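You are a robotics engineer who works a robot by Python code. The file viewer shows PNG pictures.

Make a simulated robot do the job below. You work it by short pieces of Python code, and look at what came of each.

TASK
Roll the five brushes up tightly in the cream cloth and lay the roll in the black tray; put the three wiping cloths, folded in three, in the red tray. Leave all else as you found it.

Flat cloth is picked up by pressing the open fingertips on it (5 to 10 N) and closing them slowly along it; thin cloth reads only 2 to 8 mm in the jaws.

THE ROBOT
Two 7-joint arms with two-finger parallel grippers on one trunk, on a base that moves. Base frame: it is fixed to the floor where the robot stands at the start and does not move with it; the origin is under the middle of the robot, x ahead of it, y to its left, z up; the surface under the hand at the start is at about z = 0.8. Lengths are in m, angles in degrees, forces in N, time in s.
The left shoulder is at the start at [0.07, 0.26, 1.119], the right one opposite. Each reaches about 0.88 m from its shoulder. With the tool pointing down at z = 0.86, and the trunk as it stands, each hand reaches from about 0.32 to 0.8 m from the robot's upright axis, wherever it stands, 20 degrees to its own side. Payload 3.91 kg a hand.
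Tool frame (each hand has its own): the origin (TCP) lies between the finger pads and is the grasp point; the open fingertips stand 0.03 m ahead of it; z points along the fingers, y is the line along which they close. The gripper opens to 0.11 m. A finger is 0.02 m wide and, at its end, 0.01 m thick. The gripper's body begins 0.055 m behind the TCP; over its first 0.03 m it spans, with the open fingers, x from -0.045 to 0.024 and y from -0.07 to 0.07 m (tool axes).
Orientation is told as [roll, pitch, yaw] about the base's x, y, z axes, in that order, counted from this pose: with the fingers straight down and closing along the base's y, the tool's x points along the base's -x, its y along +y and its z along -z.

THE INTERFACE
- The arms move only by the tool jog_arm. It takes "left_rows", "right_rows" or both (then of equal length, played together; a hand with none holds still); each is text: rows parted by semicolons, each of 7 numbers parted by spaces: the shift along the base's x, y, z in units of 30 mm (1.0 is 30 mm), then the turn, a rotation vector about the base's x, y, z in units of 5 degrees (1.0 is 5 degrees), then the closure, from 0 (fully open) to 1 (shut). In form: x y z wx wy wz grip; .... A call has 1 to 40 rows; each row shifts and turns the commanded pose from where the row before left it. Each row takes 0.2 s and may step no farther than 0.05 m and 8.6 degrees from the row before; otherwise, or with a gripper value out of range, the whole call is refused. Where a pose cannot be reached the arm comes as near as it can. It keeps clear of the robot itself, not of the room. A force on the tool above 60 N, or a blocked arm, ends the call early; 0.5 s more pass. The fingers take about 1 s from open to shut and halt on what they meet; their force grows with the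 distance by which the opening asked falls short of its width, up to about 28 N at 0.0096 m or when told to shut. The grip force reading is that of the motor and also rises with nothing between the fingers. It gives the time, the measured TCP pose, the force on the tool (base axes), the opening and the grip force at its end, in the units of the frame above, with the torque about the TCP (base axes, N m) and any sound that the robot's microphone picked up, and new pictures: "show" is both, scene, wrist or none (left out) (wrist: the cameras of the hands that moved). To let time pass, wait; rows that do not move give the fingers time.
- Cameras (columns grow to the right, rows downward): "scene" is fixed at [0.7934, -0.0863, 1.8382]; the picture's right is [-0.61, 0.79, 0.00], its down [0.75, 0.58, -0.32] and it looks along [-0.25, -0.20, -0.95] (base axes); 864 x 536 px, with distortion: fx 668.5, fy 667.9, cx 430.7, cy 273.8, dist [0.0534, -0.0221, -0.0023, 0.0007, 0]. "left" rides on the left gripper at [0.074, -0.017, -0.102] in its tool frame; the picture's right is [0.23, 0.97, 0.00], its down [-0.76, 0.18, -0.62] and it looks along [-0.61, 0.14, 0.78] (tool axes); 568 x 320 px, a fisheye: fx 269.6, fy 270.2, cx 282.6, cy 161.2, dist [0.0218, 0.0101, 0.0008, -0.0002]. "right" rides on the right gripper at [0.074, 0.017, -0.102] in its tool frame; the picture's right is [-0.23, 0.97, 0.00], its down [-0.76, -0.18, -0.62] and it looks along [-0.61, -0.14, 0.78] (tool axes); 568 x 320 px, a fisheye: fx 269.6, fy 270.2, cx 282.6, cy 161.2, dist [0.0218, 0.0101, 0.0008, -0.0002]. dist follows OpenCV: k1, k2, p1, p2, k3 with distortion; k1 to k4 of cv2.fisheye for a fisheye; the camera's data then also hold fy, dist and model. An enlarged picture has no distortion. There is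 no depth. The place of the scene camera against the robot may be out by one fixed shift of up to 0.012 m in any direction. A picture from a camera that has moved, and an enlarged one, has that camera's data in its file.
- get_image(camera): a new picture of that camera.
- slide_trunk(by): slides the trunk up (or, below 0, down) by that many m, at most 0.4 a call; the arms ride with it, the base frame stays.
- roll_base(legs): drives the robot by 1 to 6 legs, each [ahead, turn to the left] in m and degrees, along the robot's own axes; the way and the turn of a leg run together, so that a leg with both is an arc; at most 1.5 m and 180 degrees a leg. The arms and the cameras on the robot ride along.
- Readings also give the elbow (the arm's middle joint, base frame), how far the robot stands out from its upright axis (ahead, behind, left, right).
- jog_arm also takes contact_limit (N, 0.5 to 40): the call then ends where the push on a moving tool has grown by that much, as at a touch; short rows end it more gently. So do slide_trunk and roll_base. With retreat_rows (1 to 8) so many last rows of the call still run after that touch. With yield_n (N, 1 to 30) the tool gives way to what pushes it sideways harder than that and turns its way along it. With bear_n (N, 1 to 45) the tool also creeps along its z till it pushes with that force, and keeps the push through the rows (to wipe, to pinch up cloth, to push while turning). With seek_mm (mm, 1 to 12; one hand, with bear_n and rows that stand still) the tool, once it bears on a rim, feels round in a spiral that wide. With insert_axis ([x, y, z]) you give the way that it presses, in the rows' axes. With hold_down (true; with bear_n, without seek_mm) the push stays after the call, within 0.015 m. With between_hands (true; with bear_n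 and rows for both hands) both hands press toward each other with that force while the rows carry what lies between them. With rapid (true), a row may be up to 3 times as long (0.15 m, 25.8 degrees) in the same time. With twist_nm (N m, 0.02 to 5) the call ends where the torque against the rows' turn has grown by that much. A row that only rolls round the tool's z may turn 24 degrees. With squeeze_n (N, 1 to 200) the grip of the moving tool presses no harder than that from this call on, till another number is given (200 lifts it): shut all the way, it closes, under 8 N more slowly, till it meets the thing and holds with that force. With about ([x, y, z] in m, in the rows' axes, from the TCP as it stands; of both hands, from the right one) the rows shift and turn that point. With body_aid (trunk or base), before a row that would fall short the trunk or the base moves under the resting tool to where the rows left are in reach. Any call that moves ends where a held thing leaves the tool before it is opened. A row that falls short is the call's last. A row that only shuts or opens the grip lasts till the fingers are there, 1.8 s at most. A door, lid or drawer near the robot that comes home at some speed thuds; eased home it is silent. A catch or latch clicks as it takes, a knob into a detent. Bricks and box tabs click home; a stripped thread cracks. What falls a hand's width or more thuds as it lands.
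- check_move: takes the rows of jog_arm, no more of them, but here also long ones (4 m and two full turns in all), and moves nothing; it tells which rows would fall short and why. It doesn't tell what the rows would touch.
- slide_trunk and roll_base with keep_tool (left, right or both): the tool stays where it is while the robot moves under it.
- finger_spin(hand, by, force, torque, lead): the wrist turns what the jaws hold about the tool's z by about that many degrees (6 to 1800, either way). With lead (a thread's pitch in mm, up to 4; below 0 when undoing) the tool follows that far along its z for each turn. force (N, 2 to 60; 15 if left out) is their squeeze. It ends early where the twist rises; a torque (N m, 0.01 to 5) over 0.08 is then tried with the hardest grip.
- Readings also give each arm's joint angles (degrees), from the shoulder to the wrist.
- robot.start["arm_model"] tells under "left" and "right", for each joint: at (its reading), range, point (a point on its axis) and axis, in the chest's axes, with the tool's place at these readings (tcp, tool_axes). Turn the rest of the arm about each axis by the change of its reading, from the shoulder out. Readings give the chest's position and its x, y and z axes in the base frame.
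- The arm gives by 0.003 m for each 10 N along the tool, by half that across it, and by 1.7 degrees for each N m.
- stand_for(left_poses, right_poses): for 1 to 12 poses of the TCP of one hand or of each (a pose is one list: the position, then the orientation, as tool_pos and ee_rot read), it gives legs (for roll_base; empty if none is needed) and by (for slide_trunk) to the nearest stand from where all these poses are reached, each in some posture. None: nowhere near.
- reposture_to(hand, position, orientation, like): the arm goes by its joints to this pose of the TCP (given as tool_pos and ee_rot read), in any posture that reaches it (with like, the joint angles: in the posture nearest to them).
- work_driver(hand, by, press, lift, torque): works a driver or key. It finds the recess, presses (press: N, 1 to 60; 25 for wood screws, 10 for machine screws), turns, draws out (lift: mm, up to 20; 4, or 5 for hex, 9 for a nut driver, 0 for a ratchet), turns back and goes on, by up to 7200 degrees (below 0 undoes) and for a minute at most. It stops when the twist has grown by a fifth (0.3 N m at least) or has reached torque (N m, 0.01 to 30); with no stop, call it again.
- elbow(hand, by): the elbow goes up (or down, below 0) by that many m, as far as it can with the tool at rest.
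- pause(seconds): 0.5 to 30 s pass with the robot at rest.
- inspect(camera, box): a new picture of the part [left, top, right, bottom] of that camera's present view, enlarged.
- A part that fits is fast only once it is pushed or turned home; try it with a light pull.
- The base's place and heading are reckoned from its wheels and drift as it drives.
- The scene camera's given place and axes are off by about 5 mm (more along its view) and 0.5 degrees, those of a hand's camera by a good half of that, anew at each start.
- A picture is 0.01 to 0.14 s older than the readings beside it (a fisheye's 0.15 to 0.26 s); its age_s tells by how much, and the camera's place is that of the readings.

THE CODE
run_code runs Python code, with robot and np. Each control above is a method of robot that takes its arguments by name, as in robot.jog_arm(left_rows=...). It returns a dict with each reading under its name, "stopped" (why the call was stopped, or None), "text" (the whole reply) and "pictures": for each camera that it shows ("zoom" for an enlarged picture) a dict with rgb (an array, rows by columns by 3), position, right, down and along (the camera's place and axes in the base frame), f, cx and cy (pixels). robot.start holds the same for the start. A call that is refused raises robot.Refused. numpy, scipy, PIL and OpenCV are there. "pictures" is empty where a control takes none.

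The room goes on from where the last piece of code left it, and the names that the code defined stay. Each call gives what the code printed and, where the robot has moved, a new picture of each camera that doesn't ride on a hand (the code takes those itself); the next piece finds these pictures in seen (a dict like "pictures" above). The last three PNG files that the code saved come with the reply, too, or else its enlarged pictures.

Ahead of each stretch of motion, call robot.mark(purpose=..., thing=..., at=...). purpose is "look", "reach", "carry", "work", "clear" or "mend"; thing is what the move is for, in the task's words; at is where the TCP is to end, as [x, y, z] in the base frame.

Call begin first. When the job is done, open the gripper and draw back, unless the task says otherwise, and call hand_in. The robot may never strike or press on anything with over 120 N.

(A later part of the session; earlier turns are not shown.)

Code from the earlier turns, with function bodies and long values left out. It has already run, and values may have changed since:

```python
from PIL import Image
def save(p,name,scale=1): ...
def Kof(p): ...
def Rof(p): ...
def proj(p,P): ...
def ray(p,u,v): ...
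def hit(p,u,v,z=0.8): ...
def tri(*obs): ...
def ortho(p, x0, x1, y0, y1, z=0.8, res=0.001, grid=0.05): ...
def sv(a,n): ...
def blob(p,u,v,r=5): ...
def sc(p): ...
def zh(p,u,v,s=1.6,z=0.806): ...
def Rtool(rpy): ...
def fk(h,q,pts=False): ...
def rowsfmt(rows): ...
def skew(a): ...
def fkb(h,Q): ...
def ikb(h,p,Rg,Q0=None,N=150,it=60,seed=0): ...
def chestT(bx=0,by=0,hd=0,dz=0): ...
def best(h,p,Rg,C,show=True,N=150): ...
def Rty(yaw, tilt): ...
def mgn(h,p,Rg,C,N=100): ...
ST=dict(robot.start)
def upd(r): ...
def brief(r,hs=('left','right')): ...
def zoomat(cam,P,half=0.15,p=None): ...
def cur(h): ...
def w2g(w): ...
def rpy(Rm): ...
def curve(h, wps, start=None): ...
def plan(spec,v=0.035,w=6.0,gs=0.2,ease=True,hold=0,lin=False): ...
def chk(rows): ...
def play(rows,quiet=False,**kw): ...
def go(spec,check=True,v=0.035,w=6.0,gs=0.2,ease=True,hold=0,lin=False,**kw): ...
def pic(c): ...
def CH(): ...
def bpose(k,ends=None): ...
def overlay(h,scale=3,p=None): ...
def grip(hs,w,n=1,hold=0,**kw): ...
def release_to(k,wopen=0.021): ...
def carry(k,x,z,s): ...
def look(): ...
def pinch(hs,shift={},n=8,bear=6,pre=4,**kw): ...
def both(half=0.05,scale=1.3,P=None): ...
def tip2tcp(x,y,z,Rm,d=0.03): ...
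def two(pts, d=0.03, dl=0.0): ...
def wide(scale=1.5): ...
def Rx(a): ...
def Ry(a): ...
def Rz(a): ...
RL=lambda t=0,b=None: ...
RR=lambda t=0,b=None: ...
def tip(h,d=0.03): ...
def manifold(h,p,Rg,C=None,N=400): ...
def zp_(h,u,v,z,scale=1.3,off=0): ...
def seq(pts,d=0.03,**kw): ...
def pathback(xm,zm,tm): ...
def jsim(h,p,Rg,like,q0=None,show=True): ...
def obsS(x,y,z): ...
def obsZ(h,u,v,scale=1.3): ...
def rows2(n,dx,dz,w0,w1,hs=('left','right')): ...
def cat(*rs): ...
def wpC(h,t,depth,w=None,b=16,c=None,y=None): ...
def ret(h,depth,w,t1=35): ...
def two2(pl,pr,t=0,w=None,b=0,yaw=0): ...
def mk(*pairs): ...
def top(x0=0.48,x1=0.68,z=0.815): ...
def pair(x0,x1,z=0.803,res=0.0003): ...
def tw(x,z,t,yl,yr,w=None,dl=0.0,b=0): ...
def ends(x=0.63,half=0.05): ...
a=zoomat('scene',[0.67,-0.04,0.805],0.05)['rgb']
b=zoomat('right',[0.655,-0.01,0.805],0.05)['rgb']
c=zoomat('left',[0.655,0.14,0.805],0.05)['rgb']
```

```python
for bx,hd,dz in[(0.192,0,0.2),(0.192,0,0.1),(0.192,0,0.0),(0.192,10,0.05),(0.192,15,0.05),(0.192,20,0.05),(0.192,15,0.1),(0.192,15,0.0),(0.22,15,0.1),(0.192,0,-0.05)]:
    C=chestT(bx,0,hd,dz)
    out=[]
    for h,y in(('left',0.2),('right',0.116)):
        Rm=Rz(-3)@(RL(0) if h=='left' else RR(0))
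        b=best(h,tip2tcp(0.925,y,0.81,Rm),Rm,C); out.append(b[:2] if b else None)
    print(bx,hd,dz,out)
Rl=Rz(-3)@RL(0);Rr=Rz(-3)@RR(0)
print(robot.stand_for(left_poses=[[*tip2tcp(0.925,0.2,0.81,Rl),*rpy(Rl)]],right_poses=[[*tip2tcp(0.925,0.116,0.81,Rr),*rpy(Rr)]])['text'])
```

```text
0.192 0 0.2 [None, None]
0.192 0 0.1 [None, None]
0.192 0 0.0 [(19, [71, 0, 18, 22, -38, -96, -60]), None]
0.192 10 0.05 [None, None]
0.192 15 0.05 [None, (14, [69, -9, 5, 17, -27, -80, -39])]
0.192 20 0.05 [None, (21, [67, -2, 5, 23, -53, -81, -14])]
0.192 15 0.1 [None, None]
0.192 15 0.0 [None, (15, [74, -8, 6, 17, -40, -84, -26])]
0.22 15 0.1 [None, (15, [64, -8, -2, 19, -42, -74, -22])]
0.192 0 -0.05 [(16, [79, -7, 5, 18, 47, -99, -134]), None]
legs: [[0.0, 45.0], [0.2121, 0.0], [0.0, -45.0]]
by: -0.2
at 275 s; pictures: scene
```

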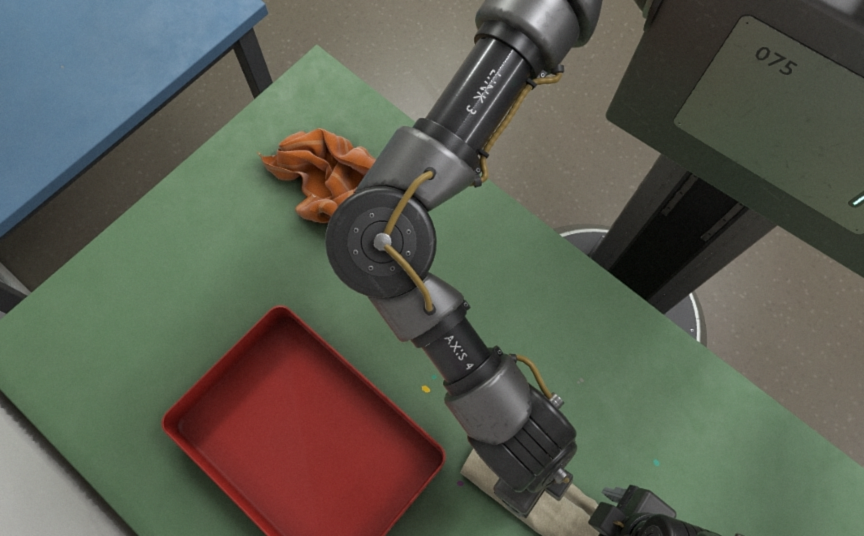

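```python
for bx,hd,dz in[(0.192,0,0.2),(0.192,0,0.1),(0.192,0,0.0),(0.192,5,0.1),(0.232,0,0.2),(0.232,0,0.1)]:
    C=chestT(bx,0,hd,dz)
    for t in(-25,-35,-45):
        out=[]
        for h,x,y in(('left',0.957,0.278),('right',0.945,0.042)):
            Rm=Rz(-3)@(RL(t,0) if h=='left' else RR(t,0))
            b=best(h,tip2tcp(x,y,0.855,Rm),Rm,C); out.append(b[:2] if b else None)
        print(bx,hd,dz,t,out)
s=pic('scene');save(s,'s.png',1.5)
wide(1.5)
```

```text
0.192 0 0.2 -25 [(35, [53, 12, -23, 37, -39, -53, -45]), None]
0.192 0 0.2 -35 [(48, [66, 25, -85, 51, -36, -23, 9]), None]
0.192 0 0.2 -45 [(52, [60, 29, -84, 61, -21, -29, 4]), (6, [57, -17, -72, 24, -8, -45, -10])]
0.192 0 0.1 -25 [(33, [54, 10, -5, 52, -51, -74, -43]), None]
0.192 0 0.1 -35 [(41, [83, 29, -104, 66, -43, -18, 30]), (10, [63, -13, -51, 38, -30, -63, -10])]
0.192 0 0.1 -45 [(51, [74, 35, -92, 74, -33, -32, 20]), (15, [62, -8, -67, 49, -27, -62, 2])]
0.192 0 0.0 -25 [(28, [101, 22, -119, 60, -53, 6, 40]), (5, [74, -18, -28, 28, -39, -76, -18])]
0.192 0 0.0 -35 [(35, [98, 30, -111, 73, -49, -12, 40]), (10, [72, -13, -45, 40, -53, -69, 7])]
0.192 0 0.0 -45 [(38, [94, 35, -109, 82, -40, -25, 38]), (15, [70, -8, -57, 54, -49, -69, 15])]
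0.192 5 0.1 -25 [(33, [86, 10, -112, 39, -50, 4, 27]), (13, [64, -10, -36, 33, -38, -70, -12])]
0.192 5 0.1 -35 [(41, [83, 20, -103, 57, -43, -15, 27]), (18, [64, -5, -55, 45, -45, -63, 9])]
0.192 5 0.1 -45 [(49, [75, 26, -93, 67, -33, -28, 18]), (23, [62, 0, -66, 57, -34, -66, 11])]
0.232 0 0.2 -25 [(41, [76, 24, -106, 56, -43, -11, 29]), (5, [57, -18, -43, 23, -18, -58, -27])]
0.232 0 0.2 -35 [(50, [69, 31, -96, 67, -34, -26, 21]), (12, [55, -11, -62, 38, -22, -57, -7])]
0.232 0 0.2 -45 [(58, [59, 35, -86, 73, -20, -35, 7]), (15, [54, -8, -77, 47, -13, -57, 0])]
0.232 0 0.1 -25 [(32, [87, 28, -107, 68, -52, -11, 37]), (9, [64, -14, -42, 36, -49, -69, 1])]
0.232 0 0.1 -35 [(39, [82, 34, -101, 78, -45, -25, 34]), (14, [64, -9, -59, 49, -51, -65, 17])]
0.232 0 0.1 -45 [(50, [74, 39, -94, 85, -34, -37, 24]), (19, [59, -4, -66, 62, -32, -70, 8])]
at 275 s; pictures: s.png, wide.png
```

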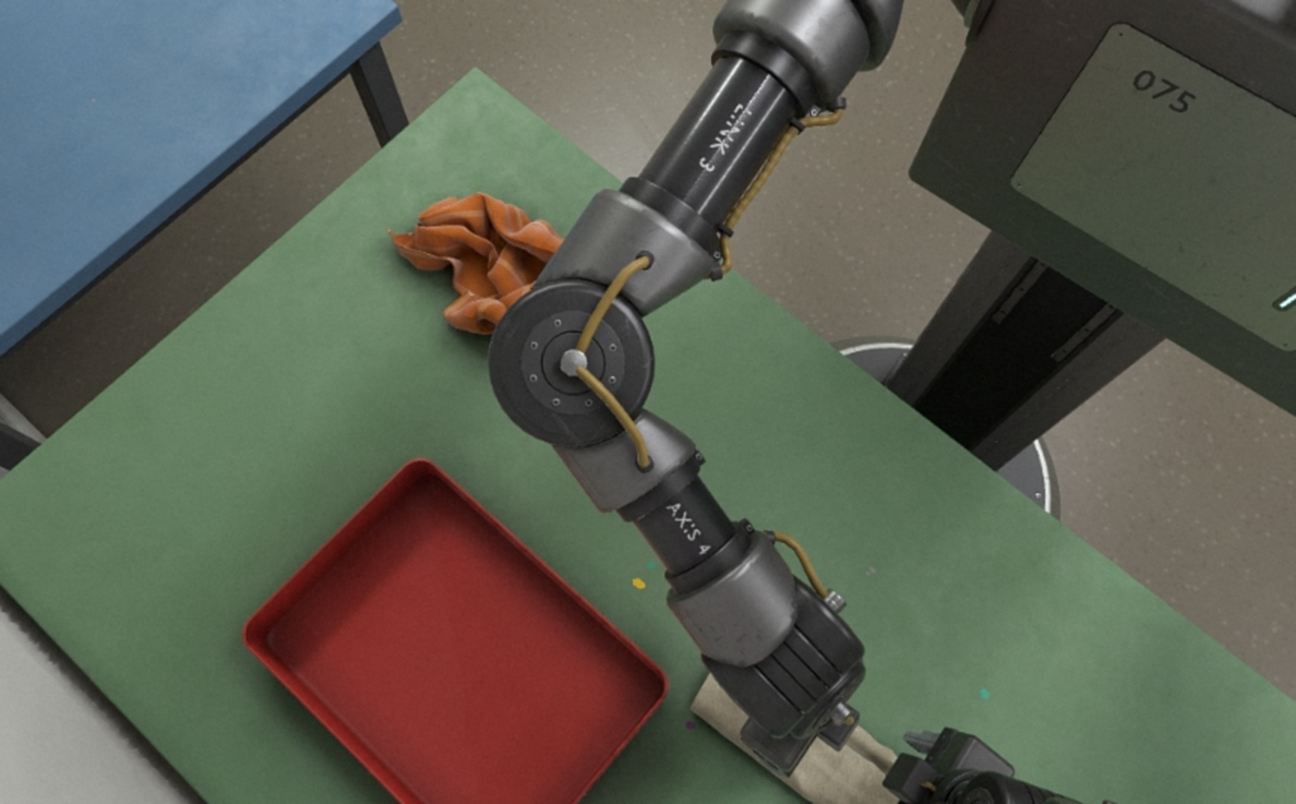

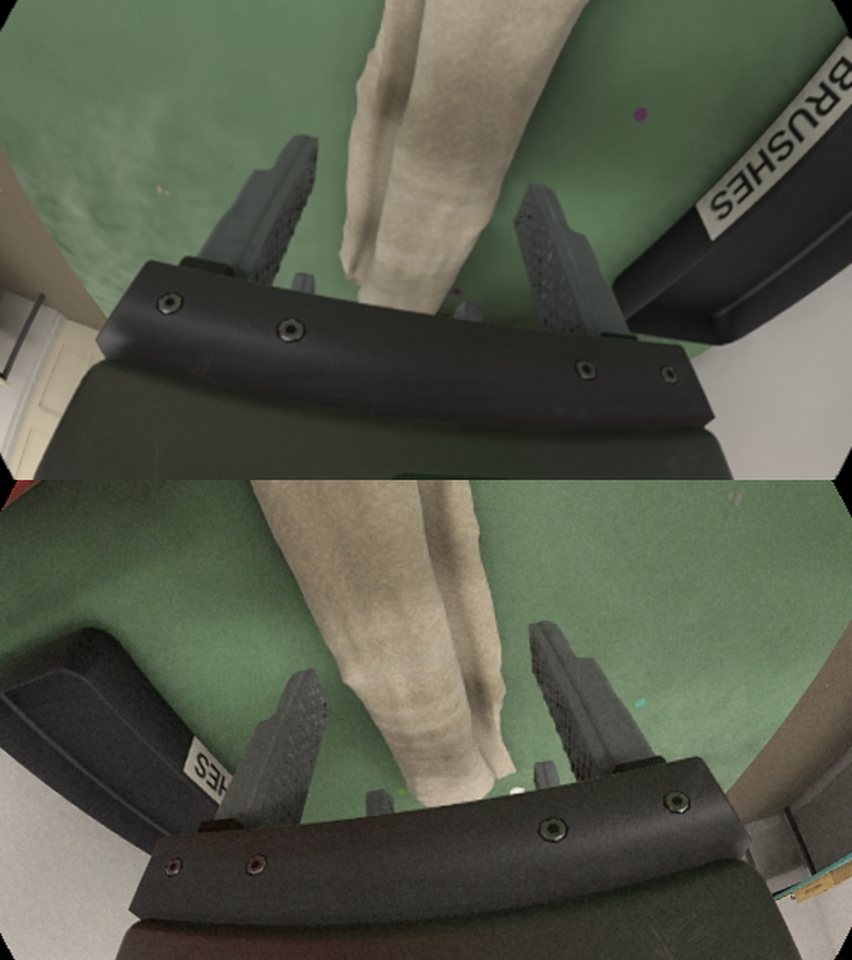

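```python
s=sc(pic('scene'))
o=np.array(s['position'])
for nm,u,v in[('col top front',1035/1.5,262/1.5),('col low front',960/1.5,420/1.5)]:
    d=ray(s,u,v); d=d[1] if isinstance(d,tuple) else d
    print(nm,[np.round(o+d*(yy-o[1])/d[1],3) for yy in(-0.03,0.0,0.03)])
robot.mark(purpose='reach',thing='roll of brushes, its two ends',at=[0.722,0.189,0.872])
r=go(mk(tw(0.695,0.860,3,0.15,-0.012,0.05,b=6),tw(0.716,0.848,6,0.189,-0.050,0.034)),v=0.02,w=4)
pair(0.62,0.76,z=0.81); wide(1.5)
```

```text
col top front [array([-0.281, -0.03 ,  0.252]), array([-1.154,  0.   , -1.06 ]), array([-2.027,  0.03 , -2.371])]
col low front [array([ 0.481, -0.03 ,  1.199]), array([0.237, 0.   , 0.671]), array([-0.006,  0.03 ,  0.142])]
t=277.2 stopped=None
 left p=[0.7191, 0.1891, 0.878] rot=[-6.3, 0.2, -90.2] F=[-0.1, 0.2, -0.2] w=0.0515 gf=0.2 q=[82, 19, -114, 79, -66, 3, 61]
 right p=[0.7187, -0.0504, 0.8779] rot=[6.3, -0.1, 90.1] F=[-0.1, 0.3, 0.2] w=0.0521 gf=0.0 q=[81, 0, -114, 66, -67, 7, 68]
at 278 s; pictures: scene, o.png, wide.png
```

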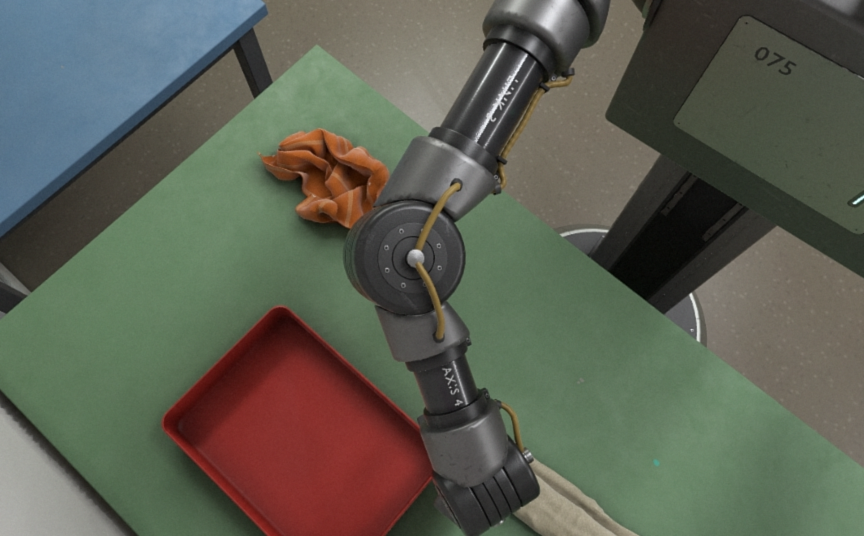

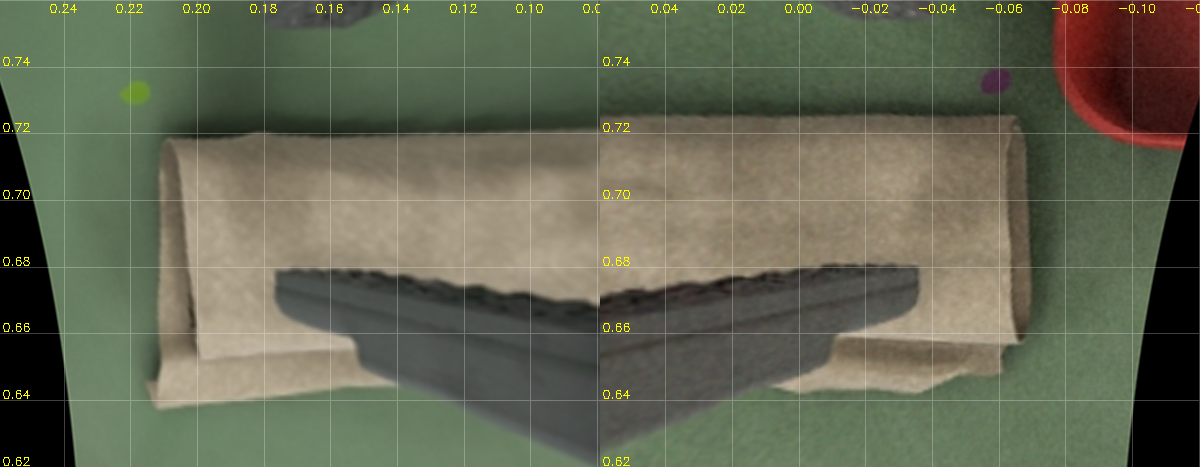

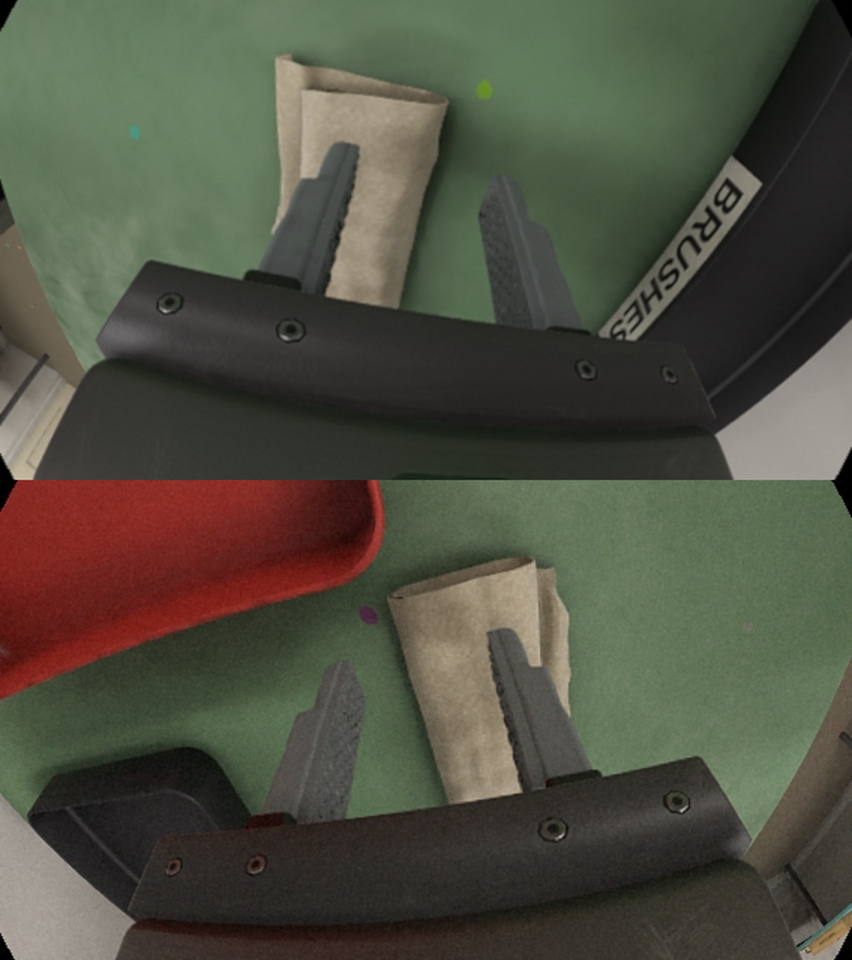

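```python
ends(0.688,0.042)
Image.open('z.png').resize((1136*3//2,568*3//2),Image.LANCZOS).save('z.png')
print(robot.pause(seconds=0.5)['left_width'] if False else '')
```

```text
at 278 s; pictures: z.png
```

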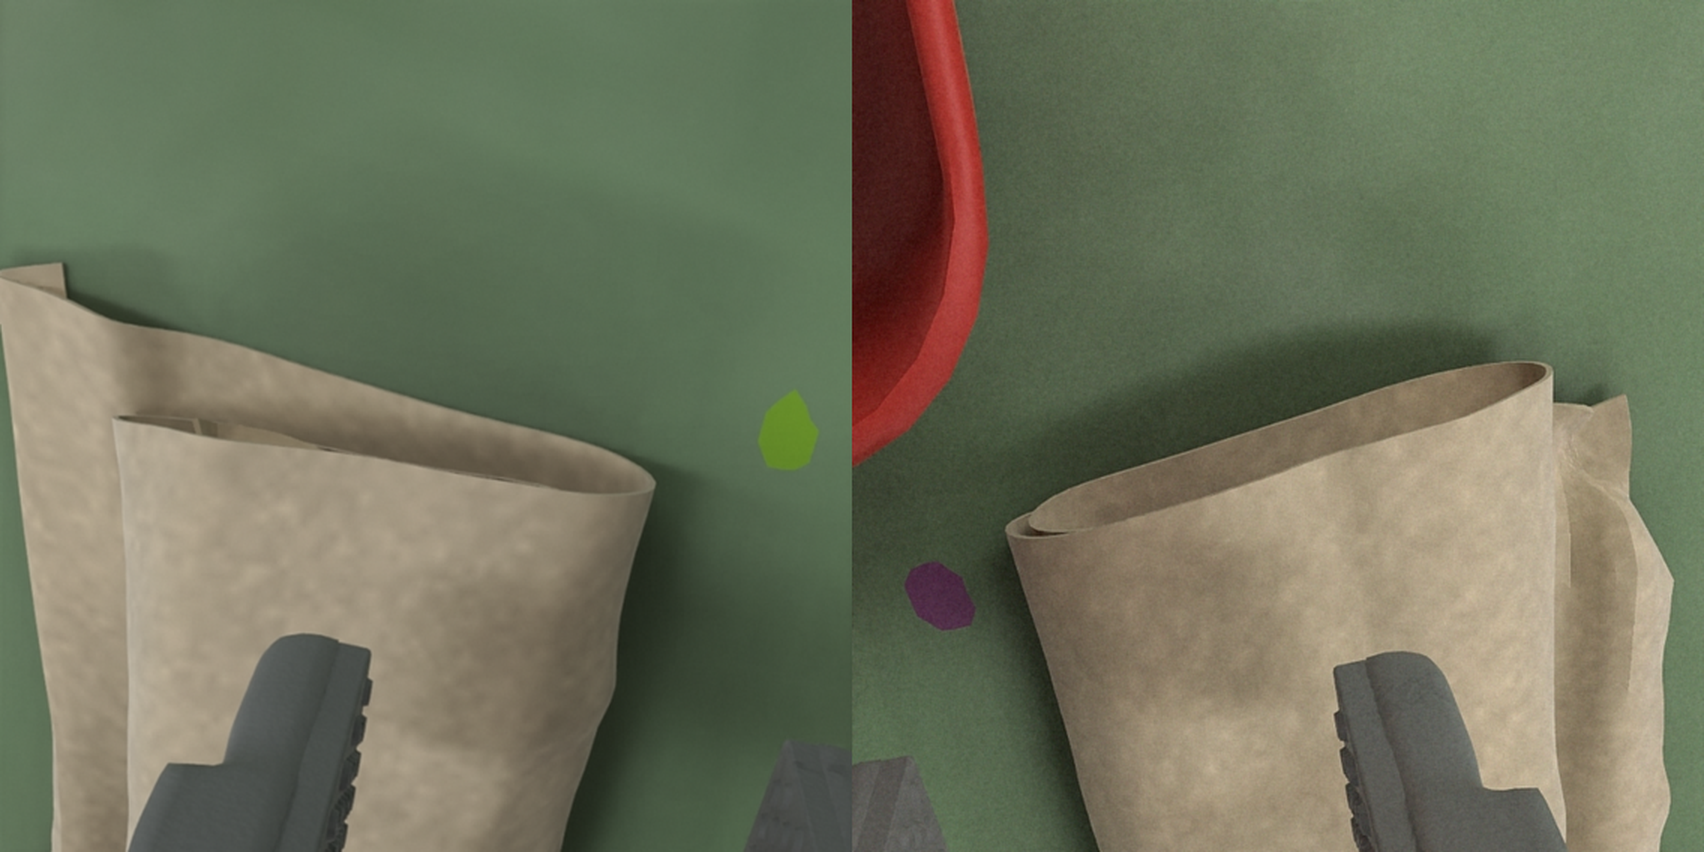

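```python
def tw2(xl,xr,z,t,yl,yr,w=None,b=0,yaw=0): return two2((xl,yl,z),(xr,yr,z),t,w,b,yaw)
r=go(mk(tw2(0.713,0.719,0.828,6,0.189,-0.051,0.032)),v=0.015,squeeze_n=200,quiet=True)
r=go(mk(tw2(0.713,0.719,0.805,6,0.189,-0.051,0.032)),v=0.01,contact_limit=2.5)
print(tip('left'),tip('right'))
both(0.05)
```

```text
t=280.4 stopped=None
 left p=[0.7158, 0.1891, 0.8345] rot=[-6.1, -0.2, -89.7] F=[0.0, 0.1, 0.2] w=0.0325 gf=0.1 q=[77, 17, -115, 74, -62, 1, 58]
 right p=[0.7224, -0.0508, 0.8348] rot=[6.4, 0.0, 90.1] F=[0.0, -0.2, 1.2] w=0.0332 gf=0.1 q=[77, -3, -119, 58, -62, 9, 65]
[0.71261267 0.18897918 0.80467004] [ 0.71905594 -0.05080584  0.80498696]
at 280 s; pictures: scene, both.png
```

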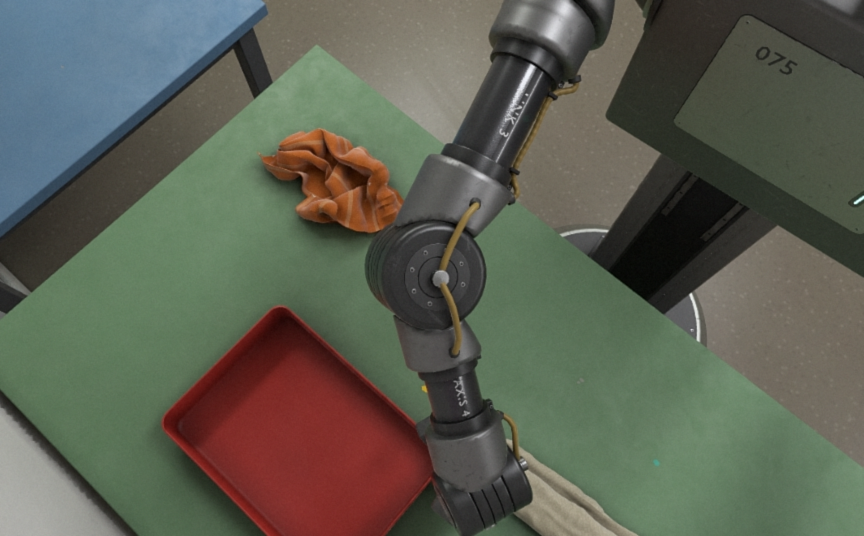

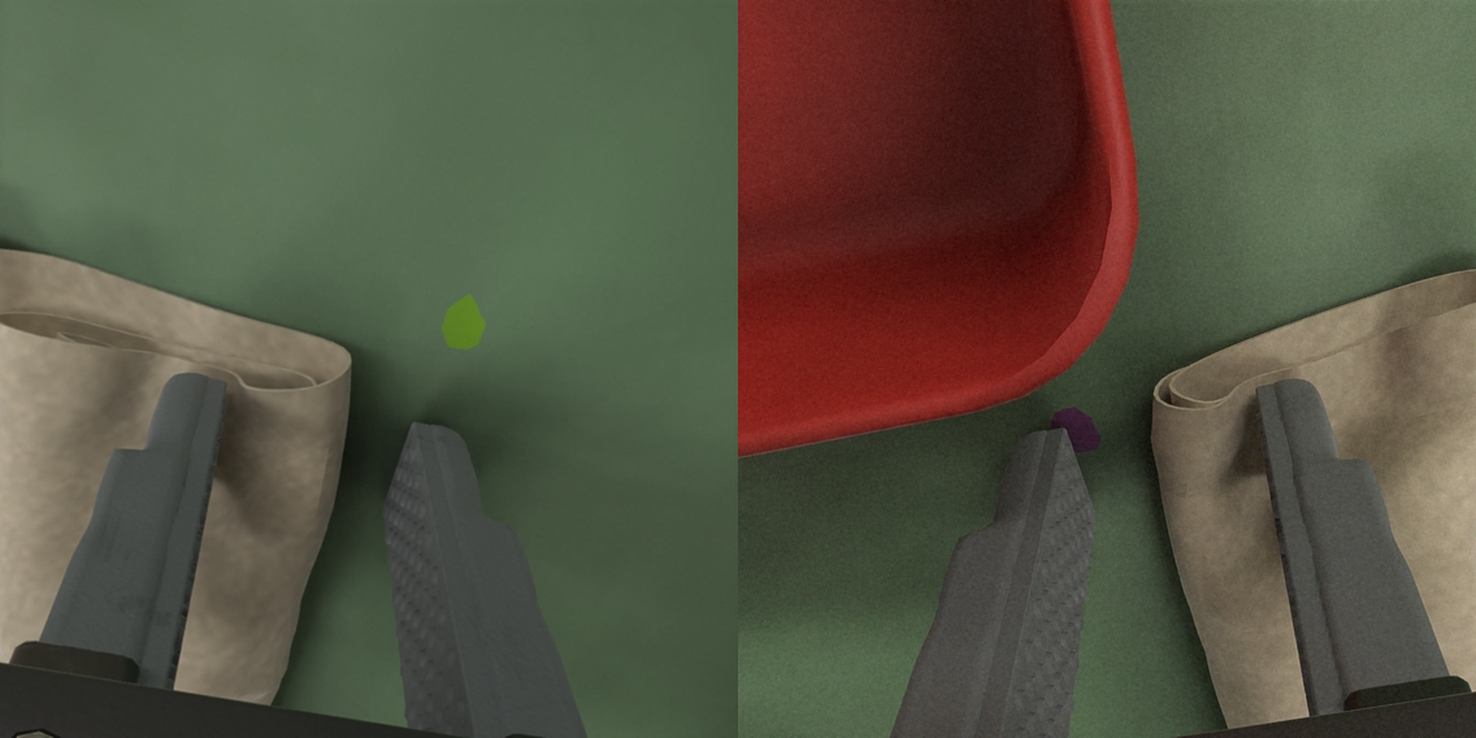

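```python
r=pinch(['left','right'],{h:[-0.012,0,0] for h in('left','right')},n=7,bear=5,pre=3,squeeze_n=200)
both(0.05)
```

```text
t=283.2 stopped=None
 left p=[0.7034, 0.1893, 0.8319] rot=[-5.7, -0.1, -89.8] F=[1.0, 0.1, 5.1] w=0.0074 gf=5.6 q=[76, 19, -115, 77, -62, -1, 60]
 right p=[0.7096, -0.0507, 0.8331] rot=[6.2, -0.2, 89.9] F=[1.0, 0.6, 3.3] w=0.0068 gf=3.8 q=[76, -2, -117, 62, -62, 6, 67]
at 283 s; pictures: scene, both.png
```

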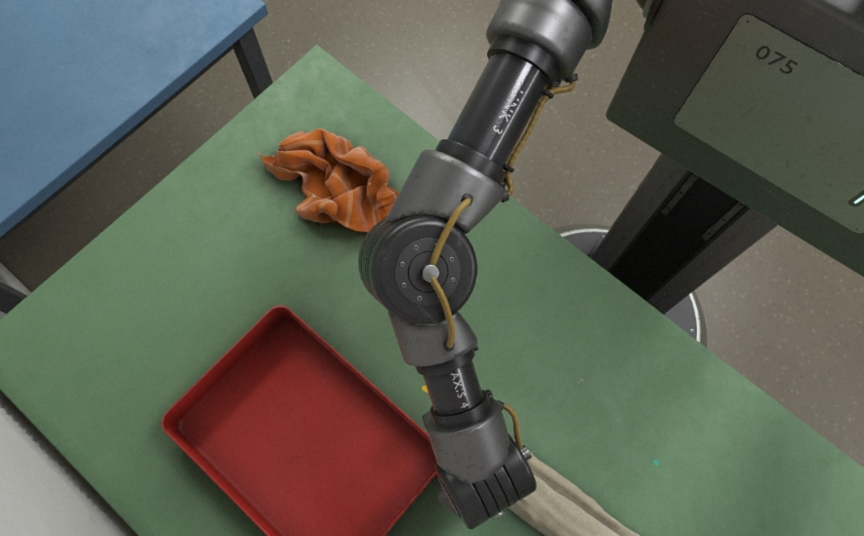

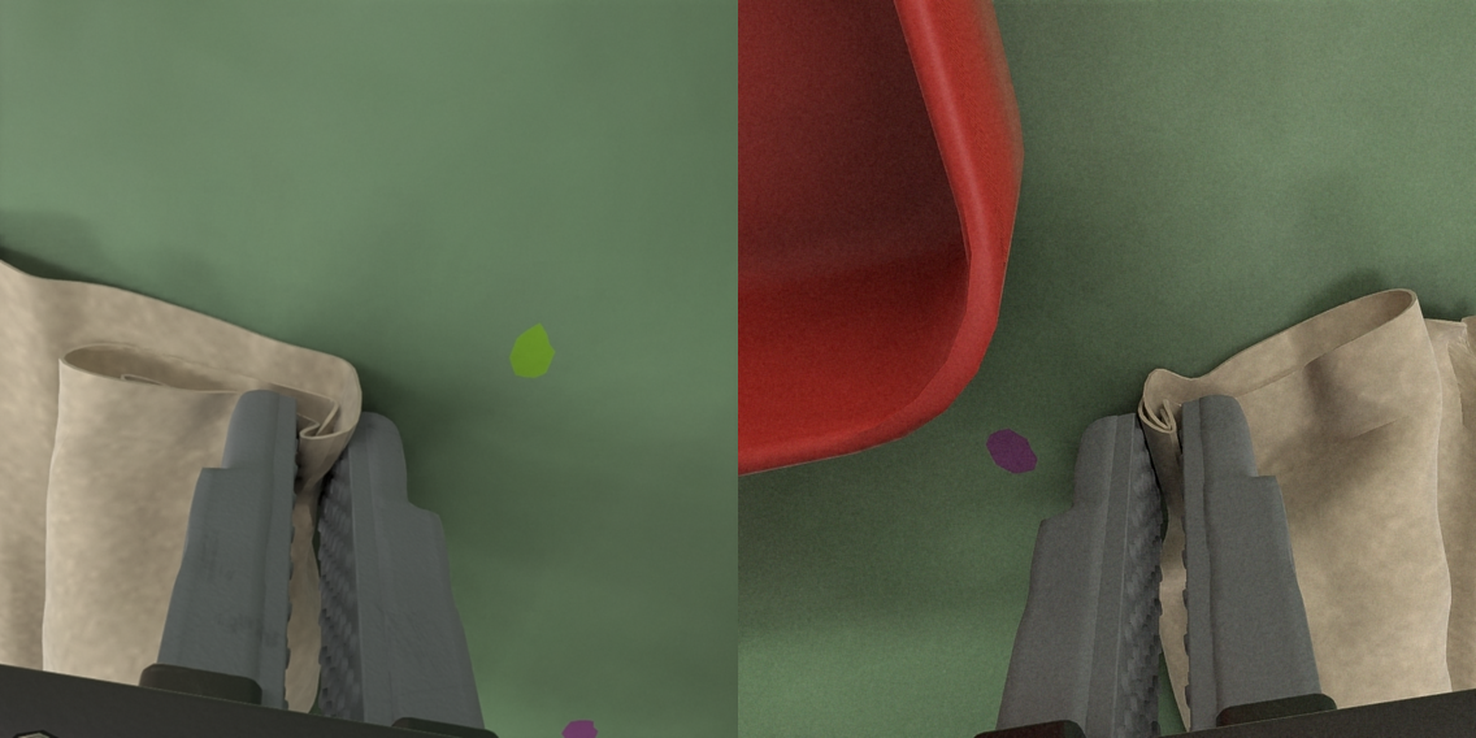

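```python
robot.mark(purpose='carry',thing='roll of brushes, to the black tray',at=[0.66,0.19,0.90])
r=go(mk(tw2(0.697,0.702,0.822,2,0.1895,-0.0515),tw2(0.680,0.683,0.846,-4,0.190,-0.052),tw2(0.670,0.671,0.868,-8,0.190,-0.052)),v=0.010,w=3)
both(0.07); top(0.60,0.76,z=0.84)
```

```text
t=285.7 stopped=None
 left p=[0.6665, 0.1899, 0.8958] rot=[7.5, 0.2, -89.7] F=[-0.1, -0.3, -0.6] w=0.0028 gf=28.0 q=[82, 26, -112, 106, -65, -22, 78]
 right p=[0.6674, -0.0519, 0.8961] rot=[-7.8, 0.2, 89.8] F=[0.3, 0.2, -0.5] w=0.0028 gf=28.2 q=[82, 5, -113, 94, -67, -17, 89]
at 286 s; pictures: scene, both.png, os.png
```

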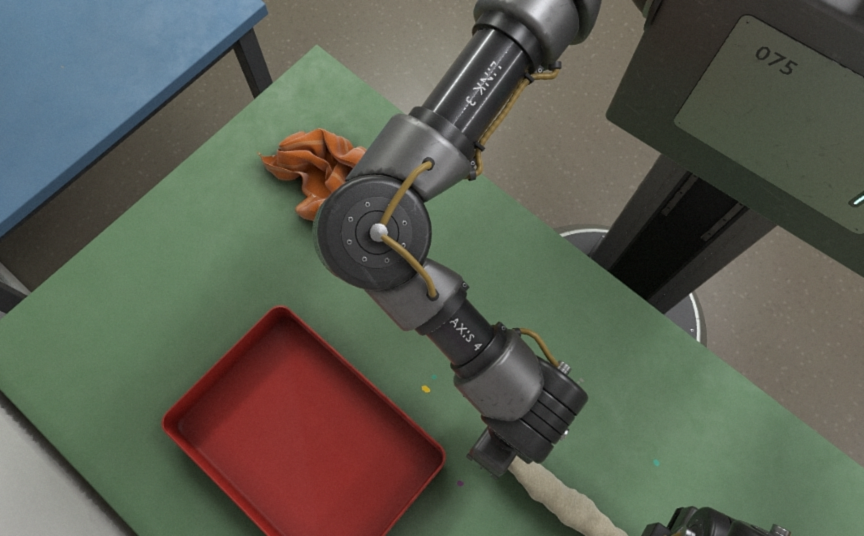

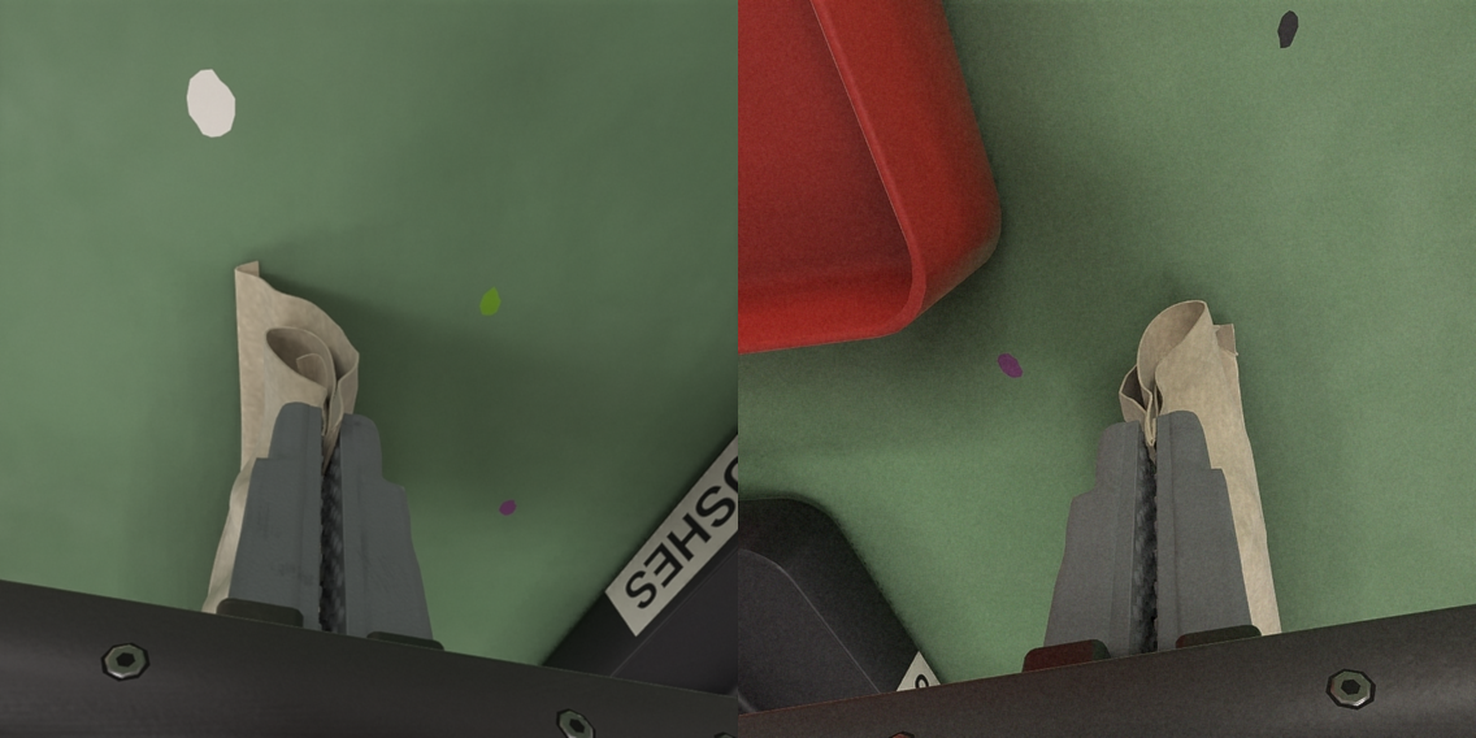

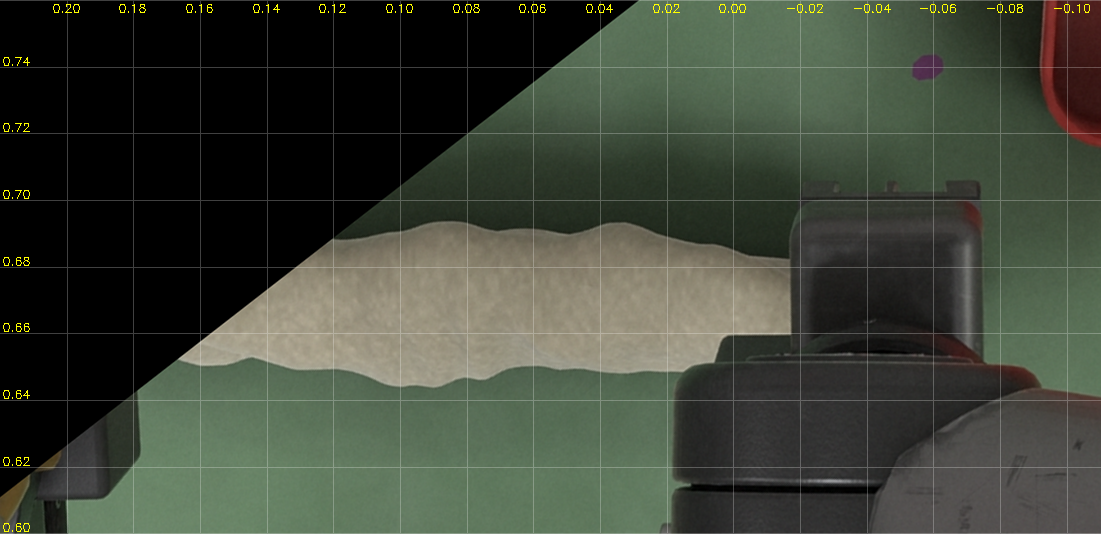

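```python
for bx,hd,dz in[(0.192,10,0.2),(0.192,15,0.2),(0.222,10,0.2),(0.222,14,0.2),(0.192,10,0.12),(0.192,8,0.08)]:
    C=chestT(bx,0,hd,dz)
    for t,z,dx in((-30,0.858,0),(-38,0.858,0),(-38,0.83,-0.04)):
        out=[]
        for h,x,y in(('left',0.962+dx,0.28),('right',0.95+dx,0.04)):
            Rm=Rz(-3)@(RL(t,0) if h=='left' else RR(t,0))
            b=best(h,tip2tcp(x,y,z,Rm),Rm,C); out.append(b[:2] if b else None)
        print(bx,hd,dz,t,z,out)
wide(1.5)
```

```text
0.192 10 0.2 -30 0.858 [None, (21, [59, -2, -54, 35, -33, -55, -2])]
0.192 10 0.2 -38 0.858 [(26, [57, 3, -42, 28, -26, -33, -44]), (25, [57, 2, -66, 45, -28, -56, 6])]
0.192 10 0.2 -38 0.83 [(36, [61, 13, -81, 44, -29, -24, -4]), (28, [53, 5, -69, 54, -27, -60, 11])]
0.192 15 0.2 -30 0.858 [None, (30, [60, 7, -61, 44, -45, -53, 18])]
0.192 15 0.2 -38 0.858 [None, (33, [57, 10, -68, 53, -36, -58, 18])]
0.192 15 0.2 -38 0.83 [(25, [60, 2, -72, 29, -28, -21, -18]), (35, [53, 12, -71, 61, -34, -62, 22])]
0.222 10 0.2 -30 0.858 [(29, [61, 6, -53, 31, -40, -34, -26]), (25, [58, 2, -60, 46, -43, -58, 14])]
0.222 10 0.2 -38 0.858 [(36, [65, 13, -85, 46, -32, -23, 2]), (28, [55, 5, -67, 55, -33, -61, 14])]
0.222 10 0.2 -38 0.83 [(41, [61, 18, -85, 57, -29, -29, 3]), (30, [51, 7, -70, 63, -30, -65, 15])]
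0.222 14 0.2 -30 0.858 [(18, [59, -5, -30, 20, -25, -42, -58]), (31, [61, 8, -68, 51, -52, -54, 31])]
0.222 14 0.2 -38 0.858 [(28, [64, 5, -76, 35, -32, -22, -10]), (34, [56, 11, -69, 61, -40, -62, 24])]
0.222 14 0.2 -38 0.83 [(35, [60, 12, -82, 50, -30, -27, -3]), (35, [51, 12, -70, 67, -36, -66, 25])]
0.192 10 0.12 -30 0.858 [(26, [66, 3, -37, 28, -43, -45, -36]), (23, [65, 0, -53, 43, -54, -60, 16])]
0.192 10 0.12 -38 0.858 [(35, [72, 12, -80, 44, -42, -23, 3]), (27, [64, 4, -64, 54, -50, -60, 24])]
0.192 10 0.12 -38 0.83 [(41, [70, 18, -84, 59, -40, -28, 10]), (29, [60, 6, -66, 63, -52, -65, 30])]
0.192 8 0.08 -30 0.858 [(33, [84, 10, -98, 39, -51, -6, 19]), (20, [68, -3, -49, 42, -58, -63, 16])]
0.192 8 0.08 -38 0.858 [(40, [82, 17, -96, 54, -43, -18, 21]), (24, [68, 1, -61, 53, -56, -62, 26])]
0.192 8 0.08 -38 0.83 [(43, [80, 22, -98, 67, -41, -24, 26]), (26, [60, 3, -58, 63, -58, -70, 28])]
at 286 s; pictures: wide.png
```

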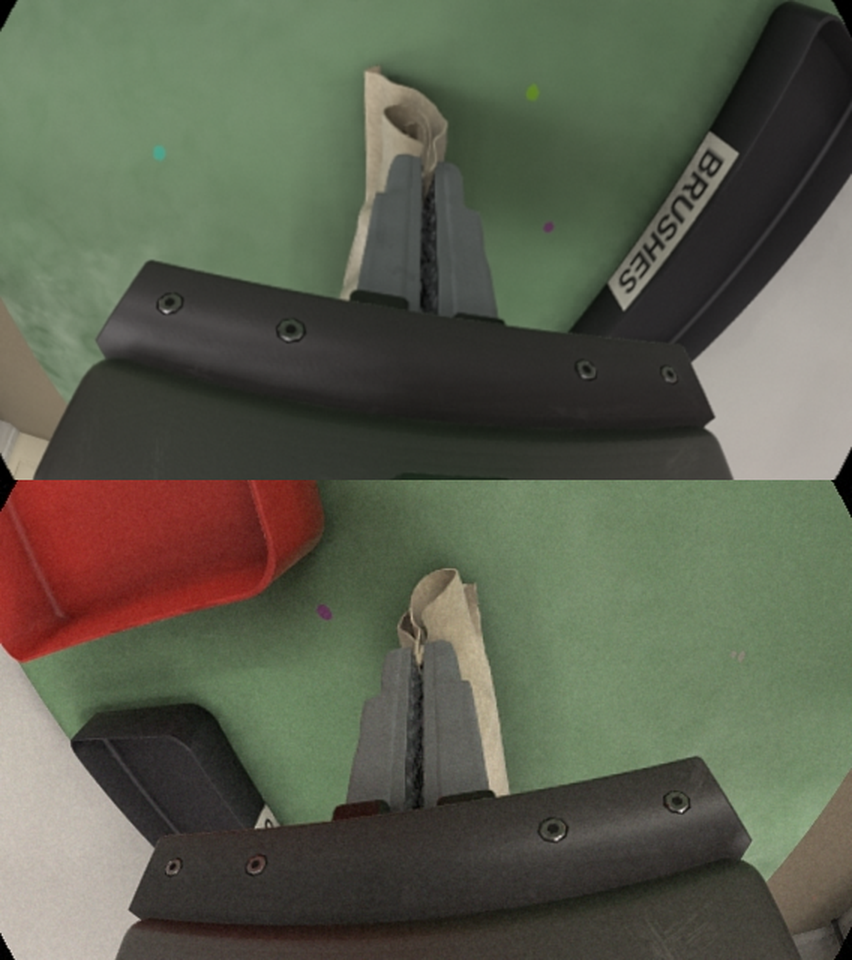

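```python
robot.mark(purpose='carry',thing='roll of brushes, to the black tray',at=[0.93,0.28,0.96])
r=go(mk(tw2(0.68,0.68,0.905,-13,0.190,-0.052),tw2(0.72,0.72,0.945,-20,0.190,-0.052)),v=0.02,w=3)
r=upd(robot.roll_base(legs=[[0.03,8.5]])); brief(r,['left','right']); print(ST['robot x, y, heading'])
print(tip('left'),tip('right'),np.linalg.norm(tip('left')-tip('right')))
wide(1.5)
```

```text
t=287.4 stopped=None
 left p=[0.7092, 0.19, 0.9729] rot=[20.4, -0.2, -90.2] F=[0.1, -0.3, -0.5] w=0.0028 gf=28.0 q=[90, 28, -111, 113, -68, -28, 83]
 right p=[0.7101, -0.0521, 0.9729] rot=[-20.2, 0.2, 90.2] F=[0.0, 0.1, -0.2] w=0.0028 gf=27.7 q=[91, 5, -112, 101, -71, -23, 95]
t=289.1 stopped=None
 left p=[0.7054, 0.2642, 0.9735] rot=[20.4, -0.1, -81.9] F=[-0.1, -0.1, -0.4] w=0.0028 gf=28.0 q=[90, 28, -111, 113, -68, -28, 83]
 right p=[0.7404, 0.0241, 0.9737] rot=[-20.2, 0.1, 98.5] F=[0.1, 0.0, 0.0] w=0.0028 gf=27.6 q=[91, 5, -112, 101, -71, -23, 96]
[0.2195, 0.0008, 8.3]
[0.71575975 0.26562484 0.94538158] [0.75065243 0.02558255 0.94554525] 0.24256509773812418
at 289 s; pictures: scene, wide.png
```

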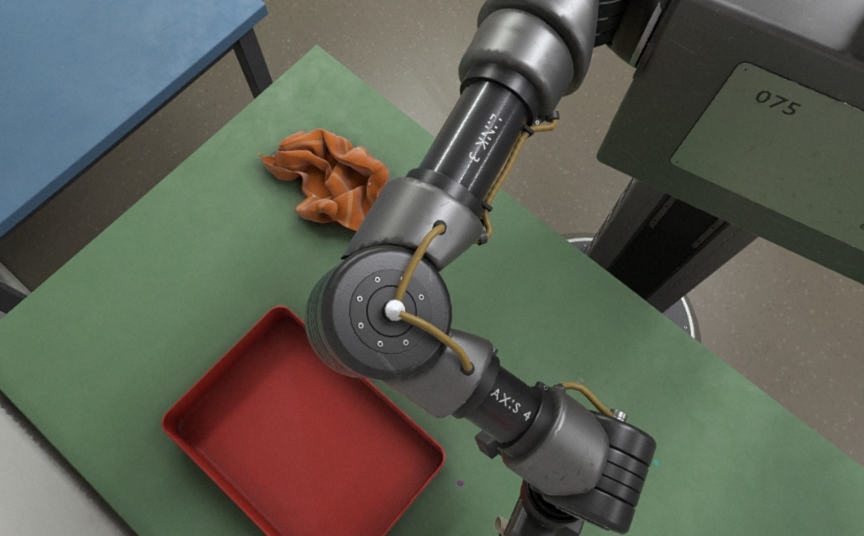

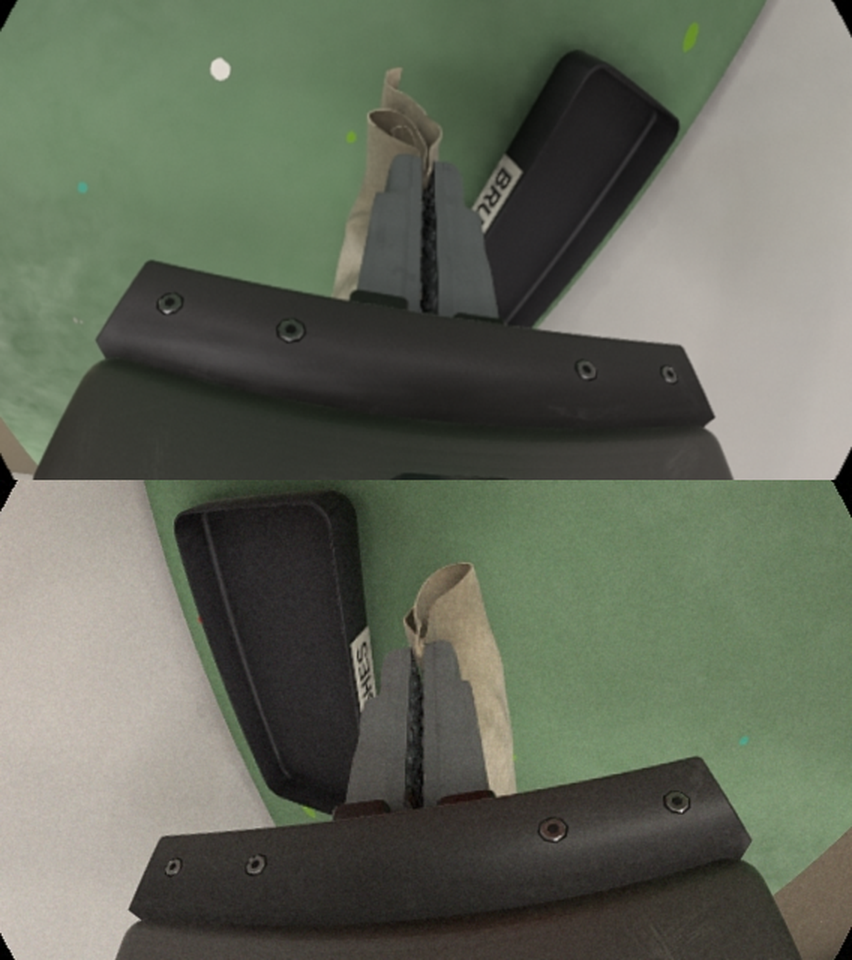

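```python
pl=pic('left');pr=pic('right')
def bright(a,g=0.6): return (255*(a/255.)**g).astype(np.uint8)
sv(np.hstack([bright(ortho(pl,0.80,1.08,-0.06,0.42,z=0.84,res=0.0007,grid=0.05)),bright(ortho(pr,0.80,1.08,-0.06,0.42,z=0.84,res=0.0007,grid=0.05))]),'o.png')
```

```text
at 289 s; pictures: o.png
```

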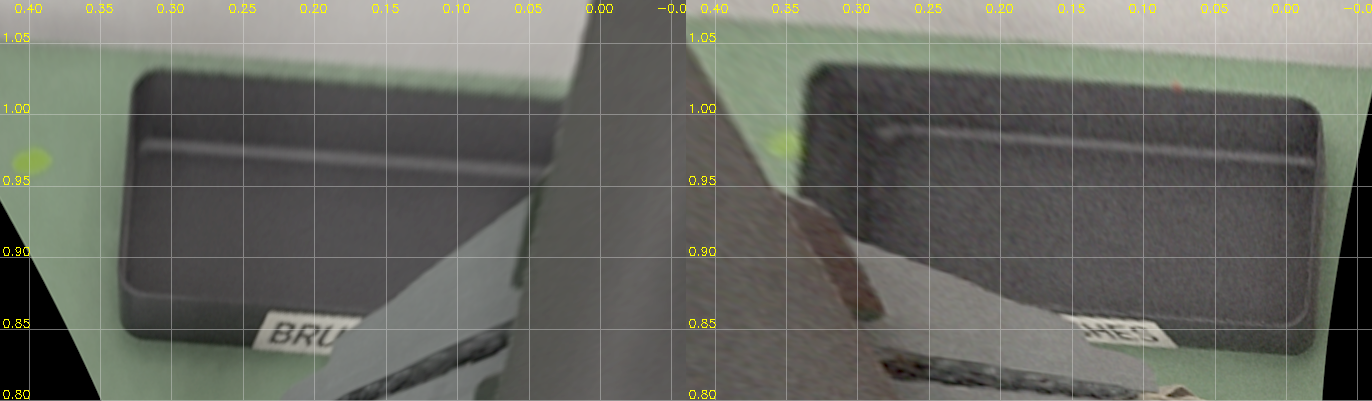

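```python
def tray(xc,z,t,w=None,yc=0.155,yaw=-3.6,half=0.1213):
    u=Rz(yaw)@np.array([0,half,0]);c=np.array([xc,yc,z])
    return two2(c+u,c-u,t,w,0,yaw)
P=[tray(0.82,0.95,-26,yc=0.15,yaw=2),tray(0.905,0.94,-32),tray(0.925,0.905,-33)]
r=go(mk(*P),v=0.022,w=3)
wide(1.5)
```

```text
t=292.5 stopped=None
 left p=[0.9169, 0.2775, 0.9288] rot=[32.9, 0.0, -93.4] F=[-0.3, -0.6, -0.4] w=0.0028 gf=28.3 q=[82, 18, -113, 64, -37, -16, 34]
 right p=[0.9016, 0.0353, 0.9299] rot=[-33.0, 0.1, 86.3] F=[0.3, 0.1, -0.2] w=0.0028 gf=28.1 q=[84, -2, -118, 62, -56, -25, 78]
at 293 s; pictures: scene, wide.png
```

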